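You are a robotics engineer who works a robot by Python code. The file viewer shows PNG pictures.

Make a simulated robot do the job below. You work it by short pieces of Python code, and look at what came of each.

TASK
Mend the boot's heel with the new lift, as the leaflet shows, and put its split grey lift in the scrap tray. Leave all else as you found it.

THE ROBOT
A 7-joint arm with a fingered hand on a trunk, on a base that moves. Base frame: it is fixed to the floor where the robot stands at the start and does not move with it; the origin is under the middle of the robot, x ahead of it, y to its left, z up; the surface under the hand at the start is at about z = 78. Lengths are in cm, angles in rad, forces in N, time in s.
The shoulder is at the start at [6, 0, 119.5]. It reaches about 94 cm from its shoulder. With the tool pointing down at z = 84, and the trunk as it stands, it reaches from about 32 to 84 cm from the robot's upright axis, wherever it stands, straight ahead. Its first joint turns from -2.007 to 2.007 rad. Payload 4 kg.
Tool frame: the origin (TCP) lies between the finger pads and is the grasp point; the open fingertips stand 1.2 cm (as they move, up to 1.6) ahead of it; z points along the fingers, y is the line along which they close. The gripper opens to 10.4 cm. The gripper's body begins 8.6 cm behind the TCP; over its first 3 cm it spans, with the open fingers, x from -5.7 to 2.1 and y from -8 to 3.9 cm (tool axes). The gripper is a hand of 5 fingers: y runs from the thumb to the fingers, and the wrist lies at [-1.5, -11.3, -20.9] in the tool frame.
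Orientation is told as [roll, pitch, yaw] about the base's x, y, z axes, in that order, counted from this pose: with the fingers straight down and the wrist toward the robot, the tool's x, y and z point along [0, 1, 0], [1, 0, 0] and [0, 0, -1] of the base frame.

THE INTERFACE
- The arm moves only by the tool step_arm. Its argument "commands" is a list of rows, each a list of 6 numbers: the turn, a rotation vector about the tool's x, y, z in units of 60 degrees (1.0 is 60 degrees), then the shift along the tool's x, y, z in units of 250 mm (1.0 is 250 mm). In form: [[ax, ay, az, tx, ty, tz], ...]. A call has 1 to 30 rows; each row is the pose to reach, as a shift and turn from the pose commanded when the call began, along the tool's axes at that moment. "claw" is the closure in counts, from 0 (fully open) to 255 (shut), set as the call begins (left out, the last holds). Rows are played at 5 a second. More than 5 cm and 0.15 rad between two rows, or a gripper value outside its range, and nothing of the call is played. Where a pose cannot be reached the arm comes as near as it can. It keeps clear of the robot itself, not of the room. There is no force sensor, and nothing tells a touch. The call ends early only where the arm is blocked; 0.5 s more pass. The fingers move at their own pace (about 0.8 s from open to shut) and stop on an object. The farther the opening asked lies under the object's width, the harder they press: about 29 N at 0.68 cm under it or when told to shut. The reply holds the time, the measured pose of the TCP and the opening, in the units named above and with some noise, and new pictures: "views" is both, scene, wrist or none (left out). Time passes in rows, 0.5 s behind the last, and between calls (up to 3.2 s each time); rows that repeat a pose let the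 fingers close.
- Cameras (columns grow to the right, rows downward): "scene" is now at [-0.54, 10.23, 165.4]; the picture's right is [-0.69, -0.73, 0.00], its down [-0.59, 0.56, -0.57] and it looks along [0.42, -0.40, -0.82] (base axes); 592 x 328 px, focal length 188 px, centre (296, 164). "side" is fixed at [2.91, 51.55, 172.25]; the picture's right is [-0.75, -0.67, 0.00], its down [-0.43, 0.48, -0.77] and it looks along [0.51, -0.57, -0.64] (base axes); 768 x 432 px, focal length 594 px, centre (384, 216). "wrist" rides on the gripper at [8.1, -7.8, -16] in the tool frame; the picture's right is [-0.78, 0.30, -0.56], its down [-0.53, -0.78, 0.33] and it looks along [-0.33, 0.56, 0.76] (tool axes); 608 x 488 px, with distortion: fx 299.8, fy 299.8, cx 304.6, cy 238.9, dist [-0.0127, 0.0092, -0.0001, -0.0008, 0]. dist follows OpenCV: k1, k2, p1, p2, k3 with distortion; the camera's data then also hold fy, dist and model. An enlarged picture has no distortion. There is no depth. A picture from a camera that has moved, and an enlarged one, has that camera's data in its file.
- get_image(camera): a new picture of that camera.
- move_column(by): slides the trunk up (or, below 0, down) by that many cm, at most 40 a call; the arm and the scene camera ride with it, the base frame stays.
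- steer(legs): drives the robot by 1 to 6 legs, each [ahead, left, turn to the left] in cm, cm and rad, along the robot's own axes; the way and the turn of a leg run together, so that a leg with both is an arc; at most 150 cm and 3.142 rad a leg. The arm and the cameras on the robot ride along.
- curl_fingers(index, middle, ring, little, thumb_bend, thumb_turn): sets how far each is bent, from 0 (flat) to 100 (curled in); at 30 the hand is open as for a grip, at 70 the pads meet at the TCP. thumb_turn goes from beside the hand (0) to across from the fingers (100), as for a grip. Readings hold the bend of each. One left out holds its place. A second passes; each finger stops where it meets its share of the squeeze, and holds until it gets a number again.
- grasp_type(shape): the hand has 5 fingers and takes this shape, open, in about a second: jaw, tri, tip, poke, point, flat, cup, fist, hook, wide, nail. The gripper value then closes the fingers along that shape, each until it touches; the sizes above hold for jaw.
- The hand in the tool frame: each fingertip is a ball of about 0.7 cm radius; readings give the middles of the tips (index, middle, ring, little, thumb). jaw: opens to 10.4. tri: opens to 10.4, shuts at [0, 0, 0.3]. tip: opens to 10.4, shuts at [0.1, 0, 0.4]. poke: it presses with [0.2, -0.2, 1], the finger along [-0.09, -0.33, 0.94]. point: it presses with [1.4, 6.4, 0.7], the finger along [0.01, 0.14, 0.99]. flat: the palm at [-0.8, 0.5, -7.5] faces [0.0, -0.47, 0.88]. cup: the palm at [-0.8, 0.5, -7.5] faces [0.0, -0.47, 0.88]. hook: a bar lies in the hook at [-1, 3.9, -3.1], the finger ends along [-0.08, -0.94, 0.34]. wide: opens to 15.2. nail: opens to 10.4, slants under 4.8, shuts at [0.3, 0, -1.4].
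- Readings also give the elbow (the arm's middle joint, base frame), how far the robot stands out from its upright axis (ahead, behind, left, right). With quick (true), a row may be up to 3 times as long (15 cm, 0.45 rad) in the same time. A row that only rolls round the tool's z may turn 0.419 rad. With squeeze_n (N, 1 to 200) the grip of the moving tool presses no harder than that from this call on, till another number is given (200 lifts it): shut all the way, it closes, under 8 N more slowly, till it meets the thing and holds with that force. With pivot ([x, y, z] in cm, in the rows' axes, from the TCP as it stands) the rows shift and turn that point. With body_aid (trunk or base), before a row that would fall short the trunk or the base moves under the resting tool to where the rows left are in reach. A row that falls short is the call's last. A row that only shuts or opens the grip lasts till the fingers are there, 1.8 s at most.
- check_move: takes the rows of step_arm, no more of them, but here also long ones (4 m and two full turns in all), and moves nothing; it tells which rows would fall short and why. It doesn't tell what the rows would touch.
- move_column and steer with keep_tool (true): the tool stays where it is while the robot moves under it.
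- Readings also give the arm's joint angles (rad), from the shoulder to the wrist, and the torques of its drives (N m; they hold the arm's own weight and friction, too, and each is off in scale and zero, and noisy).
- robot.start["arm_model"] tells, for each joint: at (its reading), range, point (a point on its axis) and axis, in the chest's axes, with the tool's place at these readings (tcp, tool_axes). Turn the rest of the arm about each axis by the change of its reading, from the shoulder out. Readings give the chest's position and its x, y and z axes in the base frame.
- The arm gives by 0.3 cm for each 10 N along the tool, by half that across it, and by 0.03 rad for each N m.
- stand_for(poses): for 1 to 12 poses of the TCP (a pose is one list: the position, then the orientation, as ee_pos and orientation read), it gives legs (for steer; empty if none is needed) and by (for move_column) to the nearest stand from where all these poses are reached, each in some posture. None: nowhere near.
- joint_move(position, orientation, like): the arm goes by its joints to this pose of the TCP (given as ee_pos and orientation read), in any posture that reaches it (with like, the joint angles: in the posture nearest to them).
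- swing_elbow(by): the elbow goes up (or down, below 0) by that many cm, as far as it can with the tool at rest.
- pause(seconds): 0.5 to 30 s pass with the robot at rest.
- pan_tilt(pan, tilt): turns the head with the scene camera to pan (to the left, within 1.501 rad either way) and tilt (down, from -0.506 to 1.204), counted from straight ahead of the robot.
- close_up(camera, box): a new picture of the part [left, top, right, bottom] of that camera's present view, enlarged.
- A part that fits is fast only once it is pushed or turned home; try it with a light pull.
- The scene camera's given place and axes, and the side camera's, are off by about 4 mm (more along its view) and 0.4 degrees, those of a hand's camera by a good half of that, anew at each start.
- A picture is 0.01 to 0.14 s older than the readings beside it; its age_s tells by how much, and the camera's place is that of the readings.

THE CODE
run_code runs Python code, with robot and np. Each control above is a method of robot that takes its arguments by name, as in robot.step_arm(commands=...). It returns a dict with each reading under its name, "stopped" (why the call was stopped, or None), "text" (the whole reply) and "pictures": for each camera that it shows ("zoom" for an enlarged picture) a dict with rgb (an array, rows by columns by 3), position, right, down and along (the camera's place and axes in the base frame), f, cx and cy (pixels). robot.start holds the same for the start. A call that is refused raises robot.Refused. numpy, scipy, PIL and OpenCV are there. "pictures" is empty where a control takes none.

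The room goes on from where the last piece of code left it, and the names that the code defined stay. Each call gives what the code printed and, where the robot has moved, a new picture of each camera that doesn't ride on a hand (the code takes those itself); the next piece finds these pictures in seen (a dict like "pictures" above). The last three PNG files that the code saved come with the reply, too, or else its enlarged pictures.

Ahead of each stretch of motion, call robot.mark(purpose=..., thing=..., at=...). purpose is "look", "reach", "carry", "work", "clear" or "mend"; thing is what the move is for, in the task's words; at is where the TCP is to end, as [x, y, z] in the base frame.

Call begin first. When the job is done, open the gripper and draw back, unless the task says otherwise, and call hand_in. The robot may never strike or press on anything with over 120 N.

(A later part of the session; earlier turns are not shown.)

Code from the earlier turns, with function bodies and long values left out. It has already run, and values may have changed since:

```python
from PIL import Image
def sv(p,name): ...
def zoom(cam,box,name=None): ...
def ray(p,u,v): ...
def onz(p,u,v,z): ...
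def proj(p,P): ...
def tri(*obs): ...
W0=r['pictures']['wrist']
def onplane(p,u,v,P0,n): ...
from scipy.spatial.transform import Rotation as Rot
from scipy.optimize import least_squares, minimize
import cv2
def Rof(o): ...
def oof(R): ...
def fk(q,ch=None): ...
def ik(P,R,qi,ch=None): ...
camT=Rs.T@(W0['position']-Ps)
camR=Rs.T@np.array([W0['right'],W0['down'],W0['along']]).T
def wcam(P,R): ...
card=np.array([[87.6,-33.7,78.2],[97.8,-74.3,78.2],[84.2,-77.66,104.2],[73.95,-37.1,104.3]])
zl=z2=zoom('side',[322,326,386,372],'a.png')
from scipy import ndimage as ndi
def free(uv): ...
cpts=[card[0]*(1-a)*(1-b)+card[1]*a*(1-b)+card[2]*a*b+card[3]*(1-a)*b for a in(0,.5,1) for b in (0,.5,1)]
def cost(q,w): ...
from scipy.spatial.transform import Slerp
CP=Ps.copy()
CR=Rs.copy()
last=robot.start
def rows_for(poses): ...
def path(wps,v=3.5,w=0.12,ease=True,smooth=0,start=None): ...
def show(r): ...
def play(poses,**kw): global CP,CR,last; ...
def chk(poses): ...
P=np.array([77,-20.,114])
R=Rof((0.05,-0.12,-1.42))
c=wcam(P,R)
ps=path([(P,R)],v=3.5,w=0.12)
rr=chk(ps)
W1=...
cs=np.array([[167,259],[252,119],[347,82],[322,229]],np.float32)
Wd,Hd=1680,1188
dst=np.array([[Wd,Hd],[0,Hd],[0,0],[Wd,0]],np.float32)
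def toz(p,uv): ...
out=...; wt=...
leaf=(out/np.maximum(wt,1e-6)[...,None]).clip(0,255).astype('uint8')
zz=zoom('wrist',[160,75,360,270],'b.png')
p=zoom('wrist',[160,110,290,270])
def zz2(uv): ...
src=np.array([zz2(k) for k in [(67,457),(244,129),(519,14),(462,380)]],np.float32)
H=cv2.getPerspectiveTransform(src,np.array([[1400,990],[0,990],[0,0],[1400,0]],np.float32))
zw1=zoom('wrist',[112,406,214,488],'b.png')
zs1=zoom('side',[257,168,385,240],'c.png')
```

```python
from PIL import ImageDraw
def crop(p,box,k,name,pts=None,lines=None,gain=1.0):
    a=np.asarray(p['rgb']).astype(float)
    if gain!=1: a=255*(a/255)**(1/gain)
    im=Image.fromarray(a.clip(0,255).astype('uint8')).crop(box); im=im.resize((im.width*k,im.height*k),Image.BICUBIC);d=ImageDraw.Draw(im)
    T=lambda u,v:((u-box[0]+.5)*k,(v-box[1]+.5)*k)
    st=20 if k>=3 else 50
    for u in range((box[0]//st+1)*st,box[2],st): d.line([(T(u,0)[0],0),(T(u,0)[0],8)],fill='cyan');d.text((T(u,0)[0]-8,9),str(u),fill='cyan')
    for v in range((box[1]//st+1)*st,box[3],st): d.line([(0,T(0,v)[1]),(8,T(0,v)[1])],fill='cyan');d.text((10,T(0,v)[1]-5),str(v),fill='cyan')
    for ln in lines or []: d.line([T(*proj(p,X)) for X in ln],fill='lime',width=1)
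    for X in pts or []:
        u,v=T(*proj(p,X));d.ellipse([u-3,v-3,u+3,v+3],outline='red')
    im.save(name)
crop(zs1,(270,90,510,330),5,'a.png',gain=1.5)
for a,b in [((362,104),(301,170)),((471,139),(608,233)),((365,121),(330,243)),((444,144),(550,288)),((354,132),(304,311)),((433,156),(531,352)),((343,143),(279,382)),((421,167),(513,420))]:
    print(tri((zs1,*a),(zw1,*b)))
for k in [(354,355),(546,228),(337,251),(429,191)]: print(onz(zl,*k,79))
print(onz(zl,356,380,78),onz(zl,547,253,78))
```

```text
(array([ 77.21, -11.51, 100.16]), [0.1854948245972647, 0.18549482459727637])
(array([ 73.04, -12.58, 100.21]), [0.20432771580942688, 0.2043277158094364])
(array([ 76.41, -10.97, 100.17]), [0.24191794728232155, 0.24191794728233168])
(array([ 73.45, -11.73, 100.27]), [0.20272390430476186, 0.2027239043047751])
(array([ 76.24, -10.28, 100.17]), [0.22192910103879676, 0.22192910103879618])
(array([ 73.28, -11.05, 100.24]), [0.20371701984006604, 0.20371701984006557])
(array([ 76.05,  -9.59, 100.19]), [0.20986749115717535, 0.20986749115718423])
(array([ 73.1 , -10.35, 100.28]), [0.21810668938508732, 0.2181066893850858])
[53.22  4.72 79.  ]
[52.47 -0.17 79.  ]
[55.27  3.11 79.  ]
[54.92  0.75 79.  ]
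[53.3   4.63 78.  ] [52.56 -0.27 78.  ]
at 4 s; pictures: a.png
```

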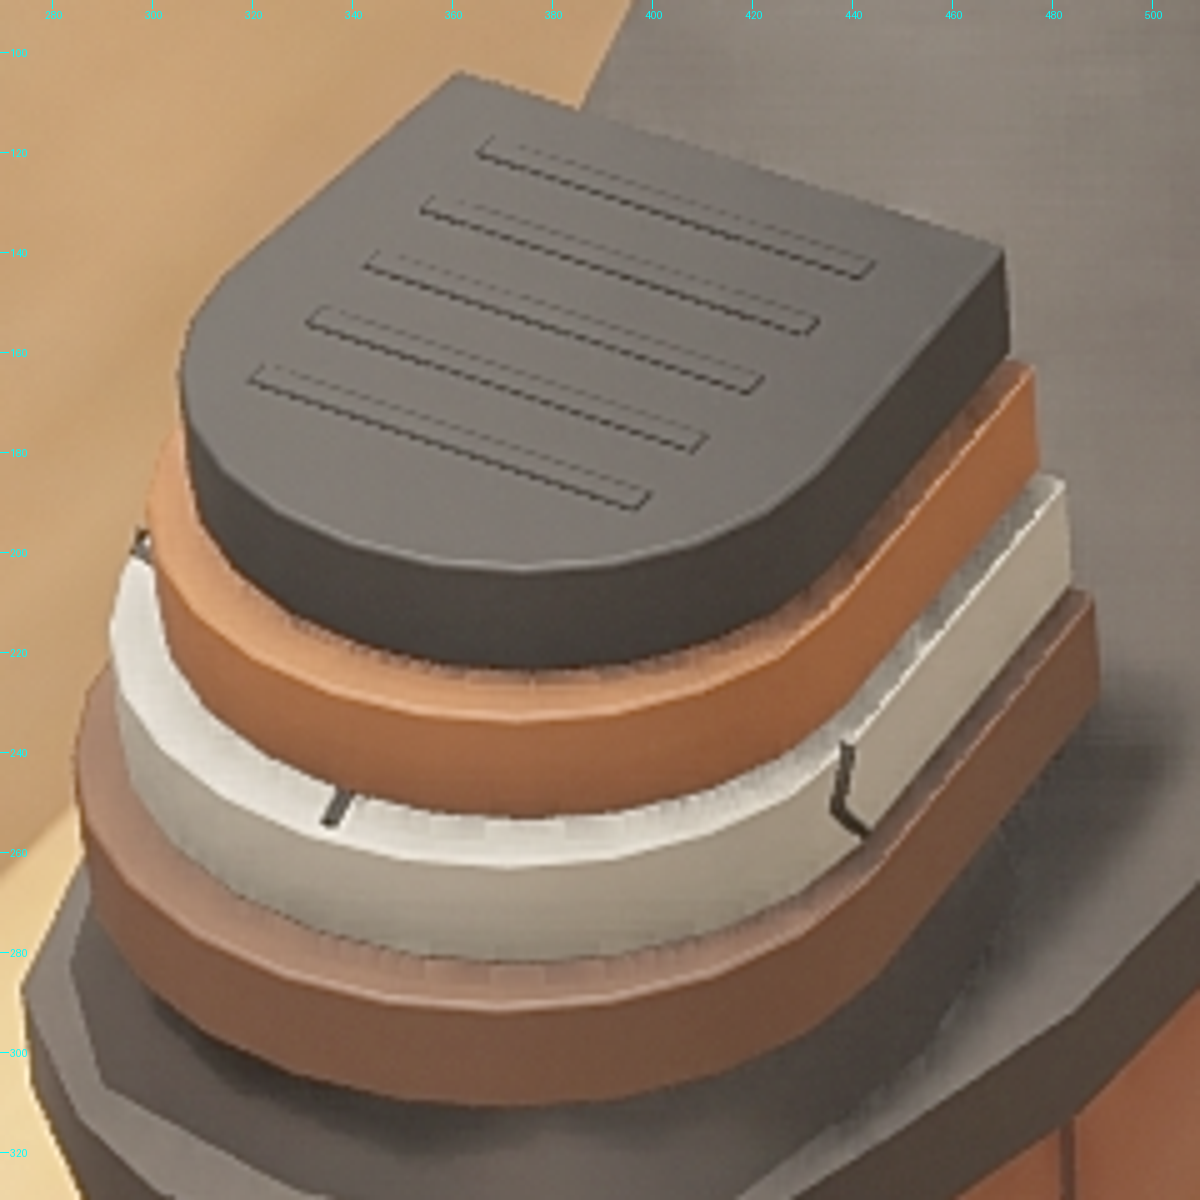

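```python
YH=0.25
exH=np.array([-np.sin(YH),np.cos(YH),0]);eyH=np.array([np.cos(YH),np.sin(YH),0])
Br=np.array([75.12,-12.05,100.2])
P=Br+1.6*exH+np.array([0,0,4.5]);R=Rof((0,0,YH))
ps=path([((P+CP)/2+np.array([0,0,1.5]),Slerp([0,1],Rot.from_matrix([CR,R]))(0.5).as_matrix()),(P,R)],v=3,w=0.125,smooth=2)
rr=chk(ps)
if 'every row is in reach' in rr['text']:
    robot.mark(purpose='reach',thing='black top piece of the heel',at=[float(x) for x in P])
    r=robot.grasp_type(shape='tri'); print(r['fingertips'],r['bend'],r['opening'])
    r=play(ps,claw=100,views='wrist'); W2=r['pictures']['wrist']; sv(W2,'a.png'); print(r['text'])
```

```text
every row is in reach
fingertips at the last pose, as now bent (base frame): [[80.2, -8.5, 104.5], [80.7, -10.1, 104.4], [81.1, -11.8, 104.8], [81.3, -13.3, 106.7], [69.0, -12.0, 104.5]]
[[0.87, 5.78, 0.32], [-0.95, 5.9, 0.44], [-2.51, -0.66, -5.25], [-3.59, -0.9, -5.65], [0.06, -5.93, 0.29]] [31.0, 30.0, 94.0, 93.0, 30.0, 97.0] 10.22
t 8.8 stopped None pos [74.7, -10.62, 104.77] ori [-0.001, -0.003, 0.251] open 6.26 | cmd [ 74.72 -10.5  104.7 ] [0.   0.   0.25]
clock: 8.8
ee_pos: [74.7, -10.62, 104.77]
orientation: [-0.001, -0.003, 0.251]
opening: 6.26
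shape: tri
bend: [46.0, 46.0, 95.0, 96.0, 46.0, 99.0]
fingertips: [[0.84, 3.86, 0.37], [-0.93, 3.78, 0.42], [-2.5, -0.69, -5.47], [-3.61, -0.86, -6.23], [-0.06, -3.9, 0.32]]
joint angles: [0.237, 0.922, -0.03, 1.087, 0.565, 0.618, -0.88]
joint torques: [0.54, -14.19, 0.71, -8.13, 0.3, -0.4, -0.05]
elbow: [32.92, -6.54, 140.58]
joints allow a turn about the tool's z of: [1.92, -0.873]
trunk travel left (down, up): [-77.5, 21.5]
robot x, y, heading: [-0.15, -0.12, 0.001]
stands out: [81.8, 27.6, 27.6, 27.6]
chest position: [0.28, 0.0, 119.38]
chest axes: [[1.0, 0.0, -0.0021], [0.0, 1.0, 0.0], [0.0021, 0.0, 1.0]]
head pan, tilt: [-0.759, 0.958]
at 9 s; pictures: scene, side, a.png
```

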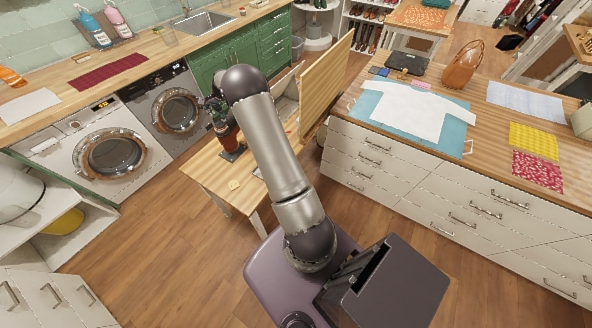

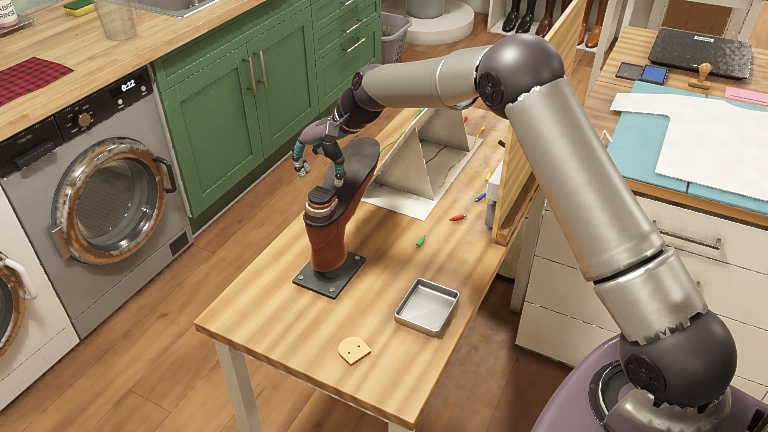

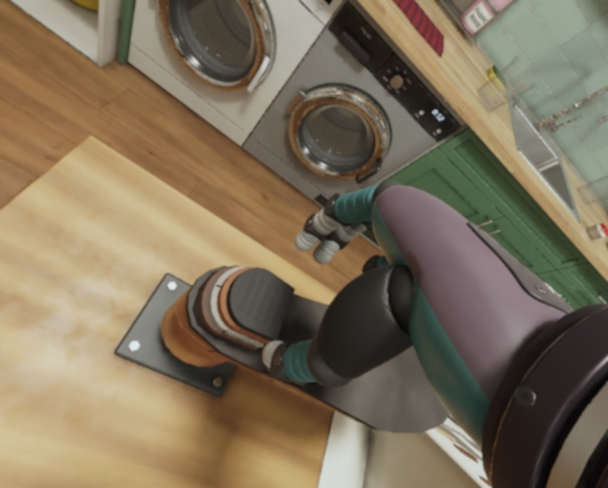

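```python
r2=r
def tips(r):
    return np.array(r['ee_pos'])+np.array(r['fingertips'])@Rof(r['orientation']).T
zw2=zoom('wrist',[198,256,300,338])
zw2b=zoom('wrist',[250,205,380,385])
zs2=zoom('side',[257,148,385,220])
T2=tips(r2);print(T2)
crop(zw2,(0,0,608,488),2,'a.png',gain=1.5)
crop(zw2b,(100,0,500,488),2,'b.png',pts=T2[[0,1,4]],gain=1.3)
crop(zs2,(200,40,560,432),3,'c.png',pts=T2[[0,1,4]],gain=1.3)
```

```text
[[ 78.23  -8.85 104.41]
 [ 78.59 -10.58 104.36]
 [ 74.64 -13.21 110.24]
 [ 74.74 -14.33 111.  ]
 [ 70.94 -11.65 104.44]]
Traceback (most recent call last):
  File "code14", line 9, in <module>
    crop(zw2b,(100,0,500,488),2,'b.png',pts=T2[[0,1,4]],gain=1.3)
    ~~~~^^^^^^^^^^^^^^^^^^^^^^^^^^^^^^^^^^^^^^^^^^^^^^^^^^^^^^^^^
  File "code12", line 11, in crop
    for X in pts or []:
             ^^^^^^^^^
ValueError: The truth value of an array with more than one element is ambiguous. Use a.any() or a.all()
at 9 s; pictures: a.png
```

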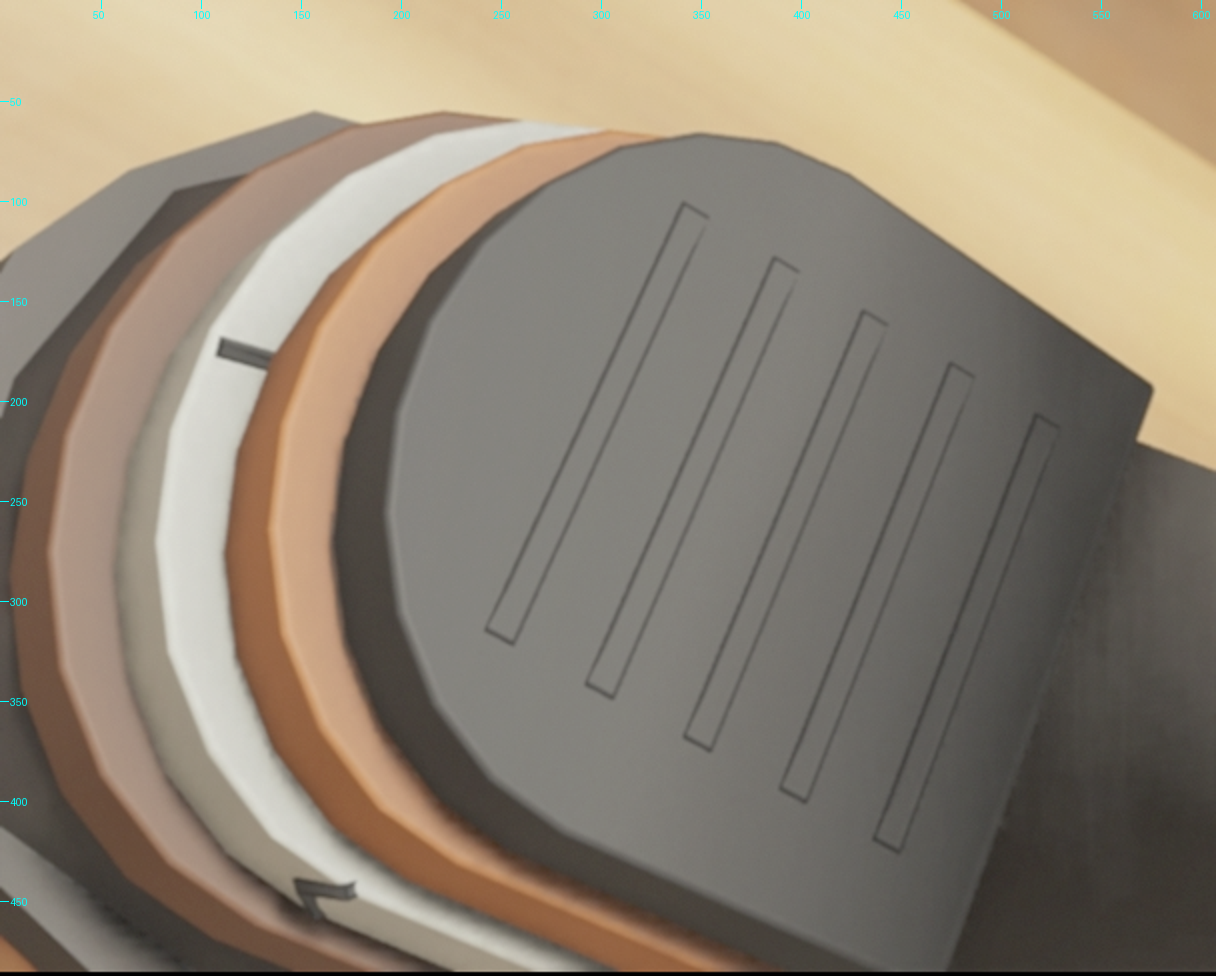

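```python
crop(zw2b,(100,0,500,488),2,'b.png',pts=list(T2[[0,1,4]]),gain=1.3)
crop(zs2,(200,40,560,432),3,'c.png',pts=list(T2[[0,1,4]]),gain=1.3)
print(zw2['rgb'].shape, {k:v for k,v in zw2.items() if k!='rgb'})
Rm=Rof(r2['orientation']);print(Rm.T@(zw2['position']-r2['ee_pos']))
```

```text
(486, 608, 3) {'position': array([ 64.94,  -4.66, 120.68]), 'right': array([ 0.48, -0.68,  0.56]), 'down': array([-0.62, -0.71, -0.33]), 'along': array([ 0.62, -0.19, -0.76]), 'f': 1773.6, 'cx': 633.0, 'cy': -101.2, 'age_s': 0.048}
[  8.18  -7.93 -15.94]
at 9 s; pictures: b.png, c.png
```

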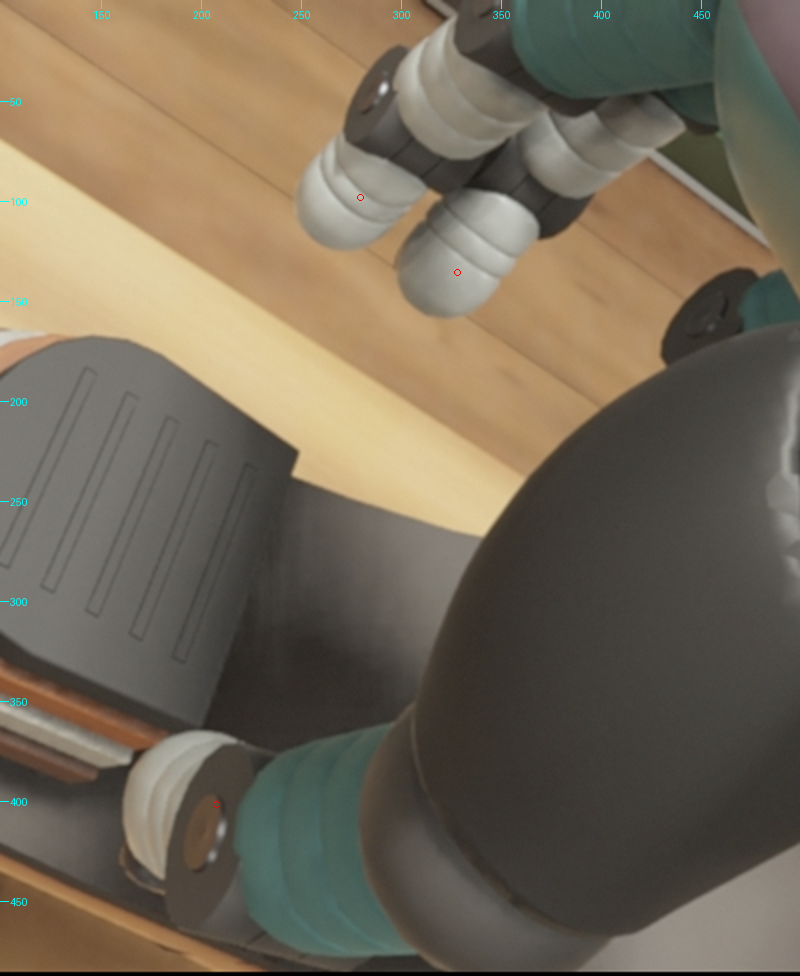

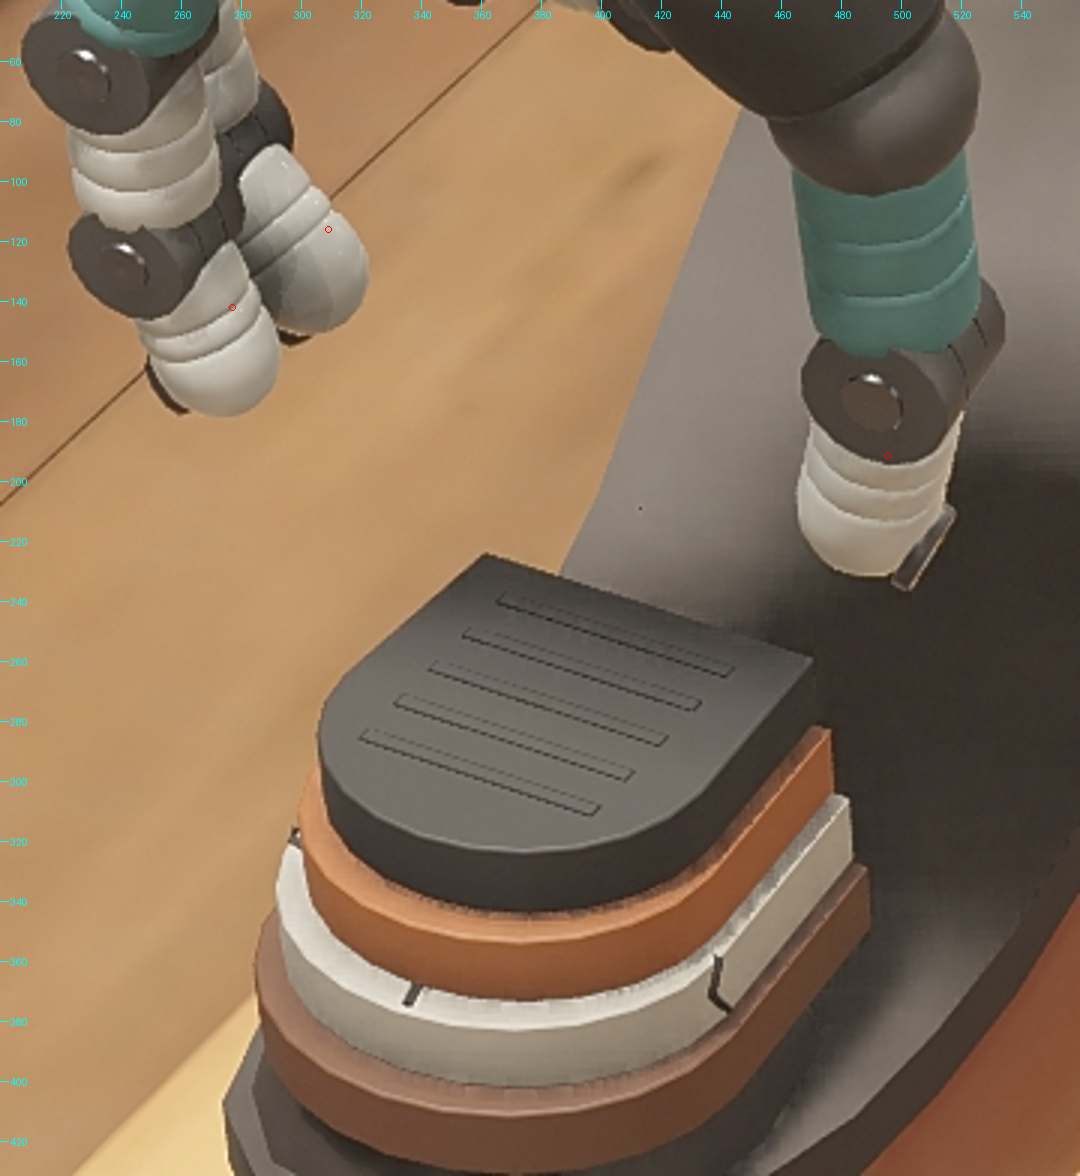

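```python
def avgpose(n=8):
    ps=[];Ms=[];ee=[];oo=[]
    for i in range(n):
        r=robot.get_image(camera='wrist');p=r['pictures']['wrist']
        ps.append(p['position']);Ms.append(np.array([p['right'],p['down'],p['along']]).T)
        if 'ee_pos' in r: ee.append(r['ee_pos']);oo.append(r['orientation'])
    return np.array(ps),np.array(Ms),np.array(ee),np.array(oo),r
a,b,ee,oo,r_=avgpose()
print(a.mean(0),a.std(0),np.std(Rot.from_matrix(b@b[0].T).as_rotvec(),0)*1000,ee,oo,r_.keys())
print(r_['text'])
```

```text
[ 64.94  -4.66 120.68] [0. 0. 0.] [0. 0. 0.] [] [] dict_keys(['stopped', 'text', 'taken', 'pictures'])
taken
at 9 s; pictures: none, as the robot has not moved
```

```python
np.set_printoptions(precision=3,suppress=True)
def Mof(p): return np.array([p['right'],p['down'],p['along']]).T
def toolof(p):
    R=Mof(p)@camR.T; U,_,V=np.linalg.svd(R);R=U@V
    return p['position']-R@camT,R
print(camT,W2['position'],zw2['position'],W1['position'],zw1['position'])
for p in (W0,W1,zw1,W2,zw2): P_,R_=toolof(p);print(P_,oof(R_))
def corr(p,d,side):
    q=dict(p);M=Mof(p)
    M2=M@Rot.from_rotvec(d[3:]).as_matrix()
    q['position']=np.array(p['position'])+M@d[:3];q['right'],q['down'],q['along']=M2.T
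    return q
s_obs=[(366.3,118.3),(443.2,143.3),(354.7,129.7),(432.1,154.6),(343.3,140.9),(421,166.5),(331.9,152.1),(409.8,178.3),(320.5,163.9),(398.5,189.7),(361.3,103.7),(470.5,139.3)]
w2_obs=[(523.3,209.8),(442.8,422.3),(480.5,184.5),(396,397.3),(437.2,158),(348,371.5),(392.5,131.8),(299,345),(347.5,104.5),(249,318.3),(576.5,192.5),None]
w1_obs=[(329.5,243),(550,287.5),(304.5,311),(531,352.5),(279.5,381.5),(512,420),(252.5,454),None,None,None,(301,170),None]
def heelpts(h):
    B=h[:3];yaw=h[3];wb,lr,a0,da=h[4:8]
    ex=np.array([-np.sin(yaw),np.cos(yaw),0]);ey=np.array([np.cos(yaw),np.sin(yaw),0]);L=[]
    for i in range(5):
        for s in (1,-1): L.append(B+ex*(a0+i*da)+ey*s*lr/2+[0,0,0.03])
    return L+[B+ey*wb/2,B-ey*wb/2]
P2,R2=toolof(zw2)
ft2=np.array(r2['fingertips'])
def resid(x):
    ds,dw,h,dp=x[:6],x[6:12],x[12:20],x[20:23];e=[]
    cs1,cs2=corr(zs1,ds,1),corr(zs2,ds,1);cw1,cw2,cw2b=corr(zw1,dw,0),corr(zw2,dw,0),corr(zw2b,dw,0)
    cw1['position']=cw1['position']+dp
    for X,a,b,c in zip(heelpts(h),s_obs,w2_obs,w1_obs):
        e+=list((proj(cs1,X)-a)/0.6)
        if b: e+=list((proj(cw2,X)-b)/1.)
        if c: e+=list((proj(cw1,X)-c)/1.)
    T=P2+ft2@R2.T
    for i,a in ((0,(272,158)),(1,(302,131)),(4,(486,210))): e+=list((proj(cs2,T[i])-a)/2.5)
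    for i,a in ((0,(271,101)),(1,(322,135))): e+=list((proj(cw2b,T[i])-a)/2.5)
    e+=list(ds/np.array([.4,.4,.6,.006,.006,.006]))+list(dw/np.array([.2,.2,.3,.004,.004,.004]))+list(dp/0.08)
    return np.array(e)
x0=np.r_[np.zeros(12),Br,0.25,4.3,3.05,0.7,0.72,0,0,0]
s=least_squares(resid,x0);print(s.cost,s.x);print(np.sqrt(np.diag(np.linalg.inv(s.jac.T@s.jac))));print(s.fun.round(1))
DS,DW,HH=s.x[:6],s.x[6:12],s.x[12:20]
```

```text
[  8.09   -7.826 -15.992] [ 64.94  -4.66 120.68] [ 64.94  -4.66 120.68] [ 82.77  -9.3  129.44] [ 82.77  -9.3  129.44]
[ 48.87 -25.99 112.48] [-0.     0.001  0.   ]
[ 77.006 -20.101 114.19 ] [ 0.046 -0.125 -1.418]
[ 77.006 -20.101 114.19 ] [ 0.046 -0.125 -1.418]
[ 74.565 -10.58  104.719] [-0.002 -0.002  0.25 ]
[ 74.565 -10.58  104.719] [-0.002 -0.002  0.25 ]
7.116041867723822 [  0.097  -0.012  -0.263   0.003   0.002  -0.      0.062   0.093  -0.172
   0.002   0.001   0.     75.009 -12.088 100.679   0.25    4.315   3.017
   0.674   0.706  -0.006  -0.015  -0.073]
[0.319 0.311 0.469 0.003 0.003 0.004 0.076 0.076 0.106 0.003 0.003 0.003
 0.05  0.039 0.077 0.003 0.025 0.014 0.01  0.004 0.074 0.062 0.065]
[ 0.1  0.2 -0.2 -0.1 -0.5  0.2  0.1  0.4 -0.   0.5  0.  -0.1  0.5 -0.1
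 -0.  -0.3  0.2 -0.3  0.1  0.7 -0.   0.2 -0.   0.   0.5  0.1 -0.2  0.
 -0.1 -0.6 -0.1  0.   0.1  0.2 -0.8  0.2  0.3  0.4  0.1 -0.4  0.5 -0.
 -0.3 -0.2  0.2  0.3 -0.1 -0.  -0.3 -0.3 -0.5  0.3  0.2  0.  -0.8 -0.9
  0.4 -0.2  0.7  0.7  0.1 -0.7 -0.4  0.   0.3  0.5  1.  -0.9  0.3 -0.8
 -0.7  0.5  0.2 -0.  -0.4  0.6  0.3 -0.1  0.3  0.5 -0.6  0.5  0.4  0.
 -0.1 -0.2 -0.9]
at 9 s; pictures: none, as the robot has not moved
```

```python
cS=lambda p:corr(p,DS,1);cW=lambda p:corr(p,DW,0)
Br=HH[:3].copy();YH=HH[3]
exH=np.array([-np.sin(YH),np.cos(YH),0]);eyH=np.array([np.cos(YH),np.sin(YH),0]);EZ=np.array([0,0,1.])
hl=lambda X:np.array([(X-Br)@exH,(X-Br)@eyH,X[2]])
for n,uv in dict(kt=(470.5,139.3),kb=(471.3,160),rt=(475.7,162.3),rb=(477,184),gt=(482.1,186),gb=(483.3,207),bt=(488.1,208.7),bb=(489,229)).items():
    print(n,hl(onplane(cS(zs1),*uv,Br,exH)))
for uv in [(849,175),(778,143),(698,133),(620,147),(545,185),(480,247),(431,325),(399,411),(387,515),(399,610),(434,700),(494,780),(565,830)]:
    print(hl(onz(cW(zw2),uv[0]/2-.5,uv[1]/2-.5,Br[2])))
print('rust')
for uv in [(608,130),(522,145),(440,188),(372,252),(317,338),(283,430),(271,530),(283,630),(320,725),(380,808),(458,862)]:
    print(hl(onz(cW(zw2),uv[0]/2-.5,uv[1]/2-.5,Br[2]-0.9)))
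print('grey')
for uv in [(520,121),(436,133),(348,175),(270,241),(208,330),(170,432),(156,540),(168,650),(208,750),(273,835)]:
    print(hl(onz(cW(zw2),uv[0]/2-.5,uv[1]/2-.5,Br[2]-1.85)))
```

```text
kt [  0.     -2.153 100.663]
kb [ 0.    -2.133 99.786]
rt [ 0.    -2.302 99.75 ]
rb [ 0.    -2.3   98.829]
gt [ 0.    -2.499 98.815]
gb [ 0.    -2.495 97.915]
bt [ 0.    -2.683 97.91 ]
bb [-0.    -2.67  97.028]
[  2.627   2.302 100.679]
[  3.165   2.23  100.679]
[  3.686   1.991 100.679]
[  4.113   1.623 100.679]
[  4.443   1.137 100.679]
[  4.639   0.565 100.679]
[  4.696  -0.026 100.679]
[  4.638  -0.59  100.679]
[  4.425  -1.176 100.679]
[  4.112  -1.635 100.679]
[  3.69   -2.001 100.679]
[  3.157  -2.248 100.679]
[  2.633  -2.314 100.679]
rust
[ 3.99   2.117 99.779]
[ 4.466  1.708 99.779]
[ 4.821  1.161 99.779]
[ 5.022  0.559 99.779]
[ 5.082 -0.105 99.779]
[ 5.008 -0.715 99.779]
[ 4.794 -1.287 99.779]
[ 4.455 -1.781 99.779]
[ 3.997 -2.175 99.779]
[ 3.445 -2.443 99.779]
[ 2.862 -2.516 99.779]
grey
[ 4.319  2.295 98.829]
[ 4.797  1.904 98.829]
[ 5.191  1.329 98.829]
[ 5.439  0.668 98.829]
[ 5.52  -0.049 98.829]
[ 5.427 -0.74  98.829]
[ 5.189 -1.373 98.829]
[ 4.808 -1.929 98.829]
[ 4.307 -2.349 98.829]
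[ 3.708 -2.623 98.829]
at 9 s; pictures: none, as the robot has not moved
```

```python
RH=Rof((0,0,YH))
OFF=np.array([0.10,0.06,0.0])
P=Br+1.7*exH+OFF;P[2]=100.72
robot.mark(purpose='reach',thing='black top piece of the heel',at=[float(x) for x in P])
r=play(path([(P,RH)],v=1.2),claw=100)
def look(tag='',wb=(235,235,355,365),sb=(257,158,385,230),gain=1.4,lines=None):
    global zw,zs
    zw=cW(zoom('wrist',list(wb)));zs=cS(zoom('side',list(sb)))
    P_,R_=toolof(corr(zw,np.zeros(6),0))
    raw=robot.get_image(camera='wrist')['pictures']['wrist'];P_,R_=toolof(raw)
    T=P_+np.array(last['fingertips'])@R_.T
    print('derived',P_,oof(R_),'tips(heel frame)',[hl(T[i]).round(2) for i in (0,1,4)])
    crop(zw,(0,0,zw['rgb'].shape[1],zw['rgb'].shape[0]),2,'a.png',pts=list(T[[0,1,4]]),gain=gain,lines=lines)
    crop(zs,(200,0,600,400),3,'b.png',pts=list(T[[0,1,4]]),gain=gain,lines=lines)
    return P_,R_
look()
```

```text
t 10.5 stopped None pos [74.64, -10.44, 100.78] ori [0.0, -0.001, 0.25] open 6.26 | cmd [ 74.689 -10.38  100.72 ] [0.   0.   0.25]
derived [ 74.64  -10.445 100.81 ] [-0.    -0.003  0.249] tips(heel frame) [array([  2.52,   3.91, 100.45]), array([  0.75,   3.83, 100.4 ]), array([  1.63,  -3.85, 100.48])]
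at 10 s; pictures: scene, side, a.png, b.png
```

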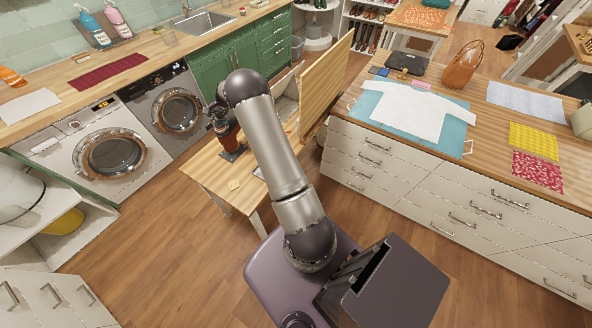

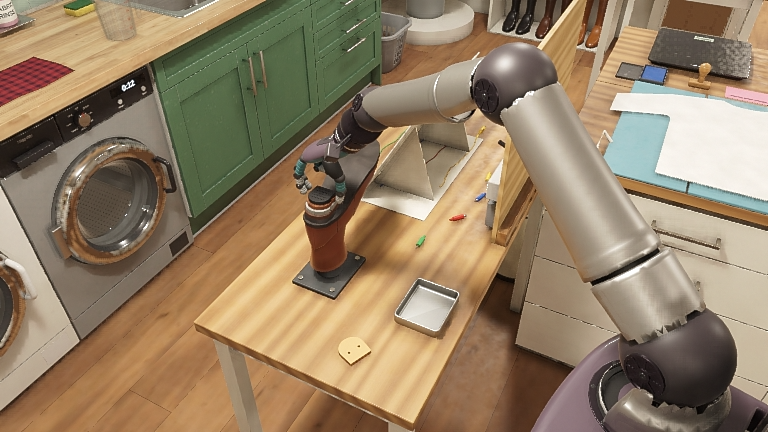

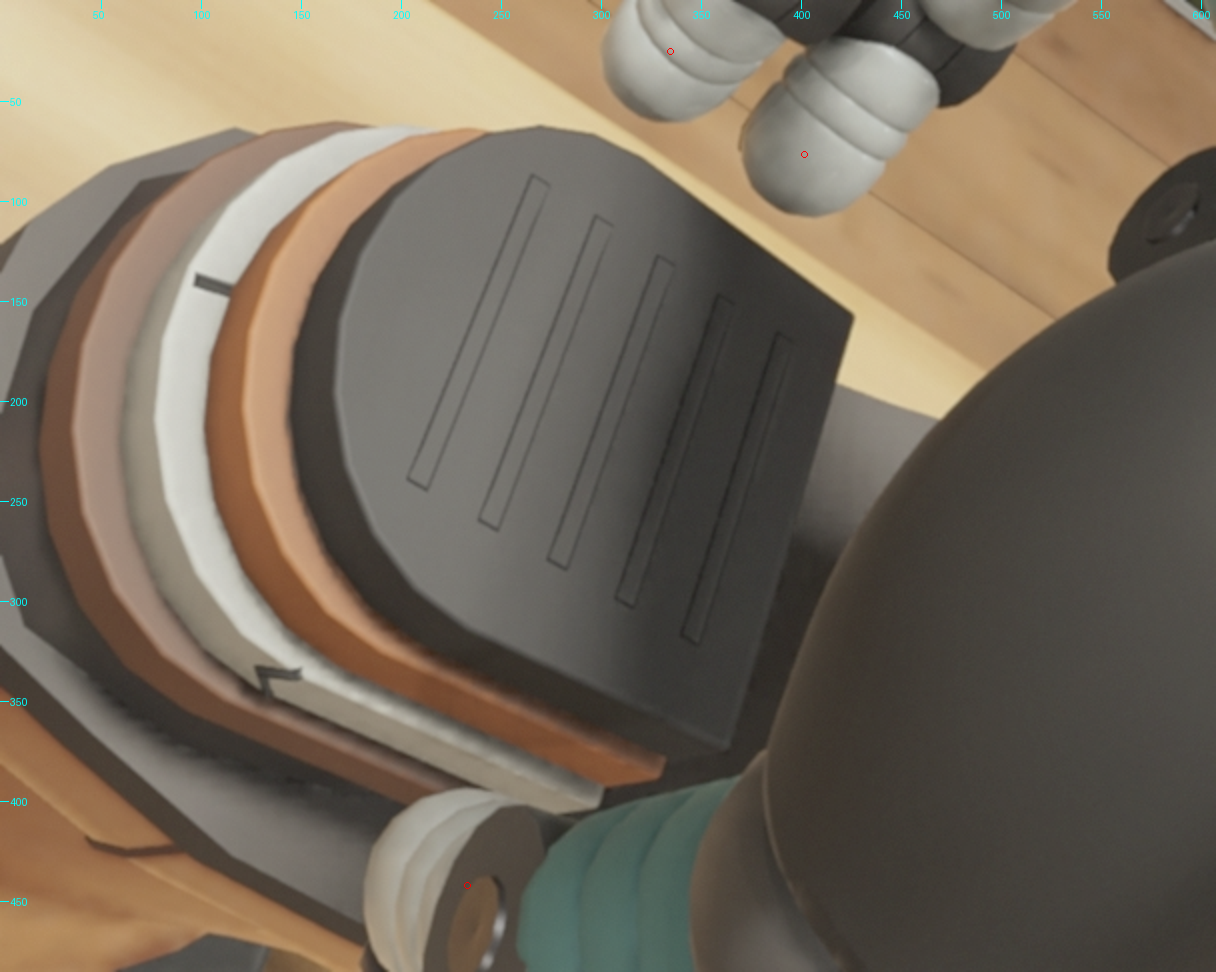

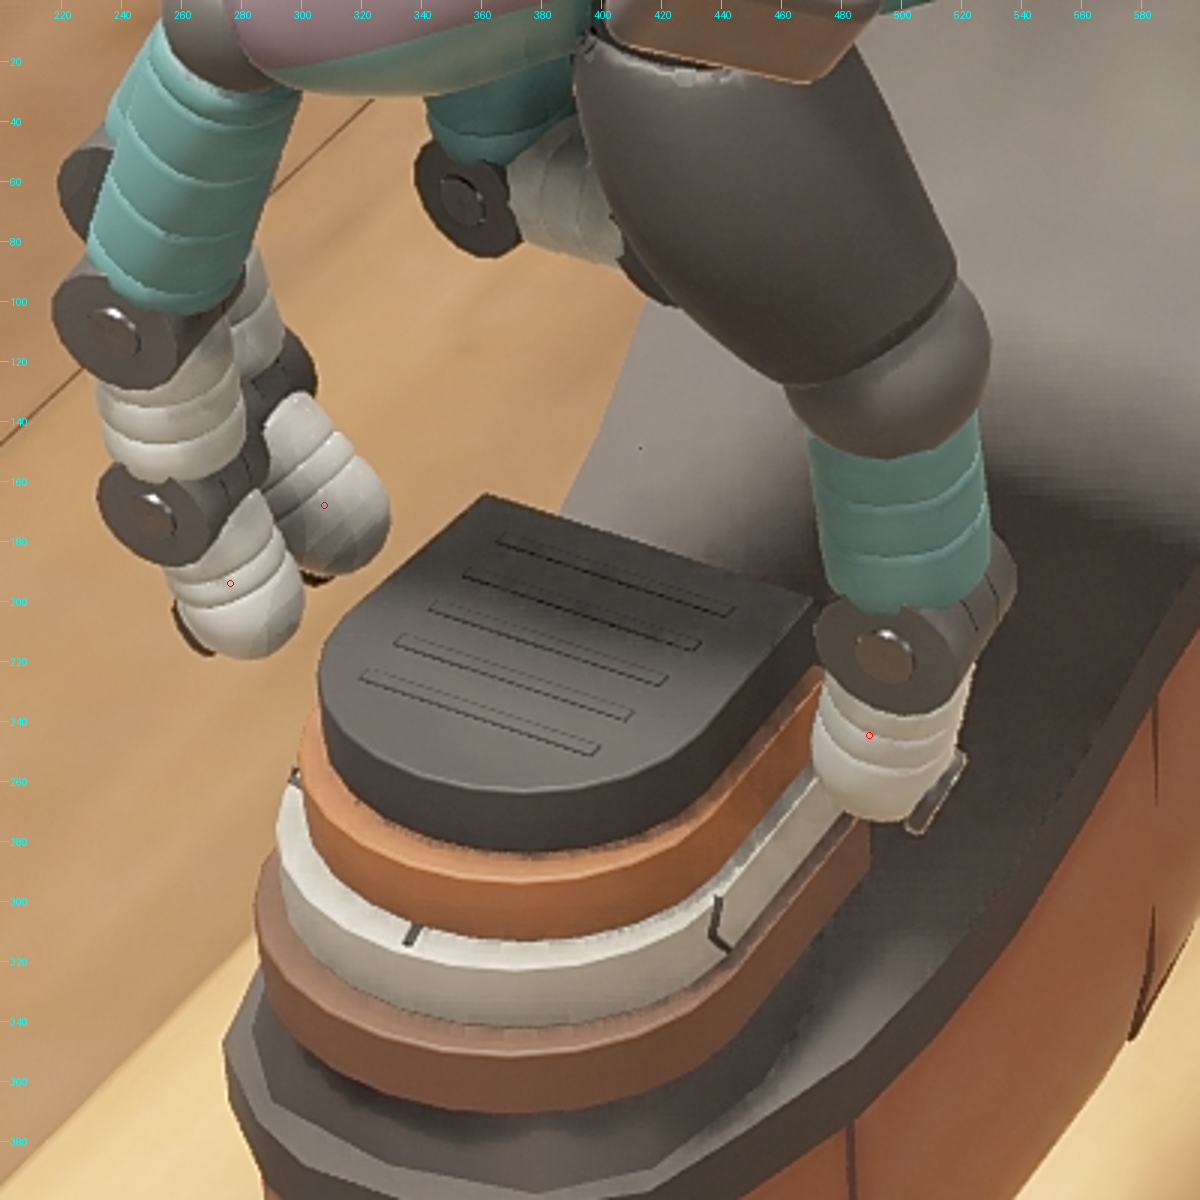

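```python
r3=r
zw3=zoom('wrist',[235,235,355,365]);zs3=zoom('side',[257,158,385,230])
w3_obs=[(392.3,167.8),(344.8,319),(362.8,148.8),(312,300.5),(332.8,129.3),(278.3,281.5),(301.5,109.5),(243.8,261.8),(270,89.5),(208,241.8),(426.5,157.5),(364,370)]
def retool(p,P,R,dw):
    q=dict(p);M=R@camR
    q['position']=P+R@camT;q['right'],q['down'],q['along']=M.T
    return corr(q,dw,0)
def prior(rd,pic,cP,cR):
    Pd,Rd=toolof(pic);Rr=Rof(rd['orientation'])
    return (Pd+np.array(rd['ee_pos'])+0.5*np.array(cP))/2.5,Rot.from_matrix([Rd,Rr,cR]).mean(weights=[1,1,.5]).as_matrix()
st=[prior(dict(ee_pos=[77.06,-20.02,114.07],orientation=[0.049,-0.123,-1.418]),zw1,[77,-20,114],Rof((.05,-.12,-1.42))),prior(r2,zw2,[74.72,-10.5,104.7],Rof((0,0,.25))),prior(r3,zw3,CP,CR)]
def resid(x):
    ds,dw,h=x[:6],x[6:12],x[12:20];e=[];TP=[]
    for i in range(3):
        d=x[20+6*i:26+6*i];TP.append((st[i][0]+d[:3],Rot.from_rotvec(d[3:]).as_matrix()@st[i][1]));e+=list(d[:3]/0.05)+list(d[3:]/0.0015)
    cs1,cs2,cs3=[corr(z,ds,1) for z in (zs1,zs2,zs3)]
    cw1,cw2,cw2b,cw3=retool(zw1,*TP[0],dw),retool(zw2,*TP[1],dw),retool(zw2b,*TP[1],dw),retool(zw3,*TP[2],dw)
    for X,a,b,c,d in zip(heelpts(h),s_obs,w2_obs,w1_obs,w3_obs):
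        e+=list((proj(cs1,X)-a)/0.5)+list((proj(cw3,X)-d)/0.6)
        if b: e+=list((proj(cw2,X)-b)/.6)
        if c: e+=list((proj(cw1,X)-c)/.8)
    T=TP[1][0]+ft2@TP[1][1].T;T3=TP[2][0]+ft2@TP[2][1].T
    for i,a in ((0,(272,158)),(1,(302,131)),(4,(486,210))): e+=list((proj(cs2,T[i])-a)/2.)
    for i,a in ((0,(280,199)),(1,(309,171)),(4,(492,252))): e+=list((proj(cs3,T3[i])-a)/2.)
    for i,a in ((0,(271,101)),(1,(322,135))): e+=list((proj(cw2b,T[i])-a)/2.5)
    for i,a in ((0,(332,28)),(1,(403.5,74.5))): e+=list((proj(cw3,T3[i])-a)/3.)
    e+=list(ds/np.array([.4,.4,.6,.006,.006,.006]))+list(dw/np.array([.2,.2,.3,.004,.004,.004]))
    resid.TP=TP
    return np.array(e)
s=least_squares(resid,np.r_[DS,DW,HH,np.zeros(18)]);print(s.cost,s.x);print(np.sqrt(np.diag(np.linalg.inv(s.jac.T@s.jac)))[:20]);print(s.fun.round(1))
DS,DW,HH=s.x[:6],s.x[6:12],s.x[12:20];resid(s.x)
Br=HH[:3].copy();YH=HH[3]
exH=np.array([-np.sin(YH),np.cos(YH),0]);eyH=np.array([np.cos(YH),np.sin(YH),0])
for P_,R_ in resid.TP: print(P_,oof(R_))
P_,R_=resid.TP[2];print(Br,[hl(t) for t in (P_+ft2@R_.T)[[0,1,4]]])
```

```text
24.575205606618873 [ -0.007  -0.132   0.191   0.004   0.001  -0.002   0.093   0.132  -0.157
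   0.003  -0.      0.001  75.129 -12.045 100.774   0.251   4.263   3.005
   0.667   0.703   0.004  -0.044  -0.019  -0.001  -0.     -0.      0.063
   0.003   0.036  -0.      0.      0.     -0.068   0.043  -0.017   0.
  -0.     -0.   ]
[0.306 0.297 0.397 0.003 0.003 0.003 0.057 0.061 0.081 0.003 0.002 0.003
 0.041 0.042 0.062 0.003 0.017 0.01  0.006 0.003]
[ 0.1 -0.9 -0.4 -0.5 -0.1 -0.   1.3  0.1  0.7 -0.1  0.1  0.3 -1.4  0.9
 -0.3  0.3 -0.1 -0.3  0.1  0.1 -0.5 -0.3 -0.1 -0.3 -1.1  0.   0.2  0.5
 -0.3  0.   0.4  0.4  0.4 -0.6  0.6 -0.2 -0.4 -0.1  0.  -0.7 -0.2 -0.5
  0.1  0.8 -0.1 -0.2  0.2  0.   0.3 -0.2  0.5 -0.  -0.6  0.3 -0.4  0.1
 -0.6 -0.7 -0.1  0.1  0.1 -0.5  0.3  0.1 -0.6  0.2  0.3  0.4  0.1  0.4
 -0.  -0.6  0.2  0.2 -0.3 -0.3  0.3 -0.3  0.3  0.3 -0.1 -0.2 -0.1  0.
 -0.7 -0.3 -0.5  0.3  1.2 -0.5  0.2 -0.1 -0.3 -0.7  0.5 -1.1 -0.2  1.
  1.7  1.4 -1.  -0.9 -0.7  2.5 -0.6 -0.1  0.3  0.5  1.5 -1.1 -0.3  0.4
  0.9  1.3  0.7 -0.6  0.5 -0.8 -0.5  0.5  1.  -1.  -0.4  0.7 -0.  -0.3
  0.3  0.6  0.2 -0.4  0.5  0.7 -0.5  0.9 -0.1  0.3]
[ 77.03  -20.092 114.085] [ 0.048 -0.124 -1.419]
[ 74.713 -10.577 104.772] [-0.001 -0.002  0.251]
[ 74.581 -10.387 100.763] [ 0.    -0.002  0.249]
[ 75.129 -12.045 100.774] [array([  2.573,   3.745, 100.399]), array([  0.803,   3.661, 100.349]), array([  1.691,  -4.017, 100.436])]
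at 10 s; pictures: 053_zoom.png, 054_zoom.png
```

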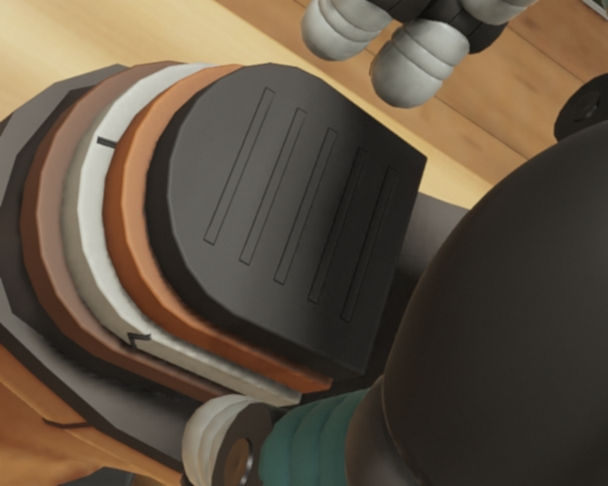

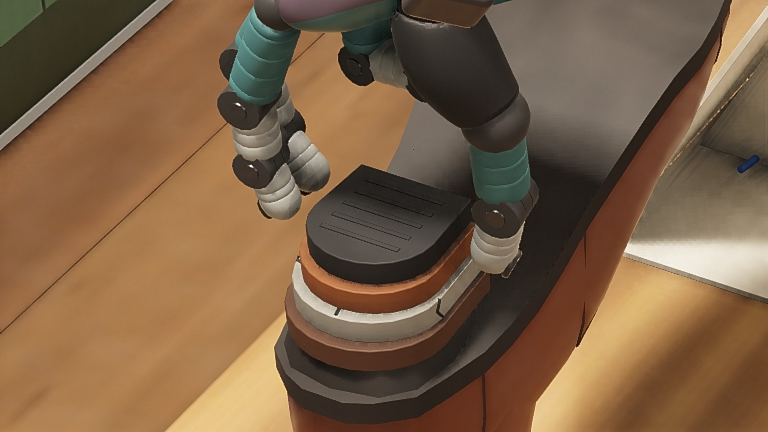

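```python
P=CP+0.13*eyH+0.07*EZ
robot.mark(purpose='reach',thing='black top piece of the heel',at=[float(x) for x in P])
r=play([(P,RH)]*4,claw=255,squeeze_n=20);print(r['fingertips'],r['bend'],r['joint torques'])
PG_black=CP.copy()
look()
```

```text
t 12.3 stopped None pos [74.77, -10.4, 100.6] ori [0.0, -0.001, 0.25] open 3.79 | cmd [ 74.815 -10.348 100.79 ] [0.   0.   0.25]
[[0.79, 2.72, 0.38], [-0.79, 2.62, 0.44], [-2.54, -0.68, -6.28], [-3.54, -0.7, -6.79], [0.04, -2.83, 0.25]] [55.0, 56.0, 100.0, 100.0, 55.0, 100.0] [-0.97, -15.12, 0.63, -8.47, 0.33, -0.27, 0.1]
derived [ 74.843 -10.494 100.71 ] [-0.001 -0.003  0.249] tips(heel frame) [array([  2.35,   2.83, 100.34]), array([  0.78,   2.73, 100.28]), array([  1.62,  -2.72, 100.45])]
at 12 s; pictures: scene, side, a.png, b.png
```

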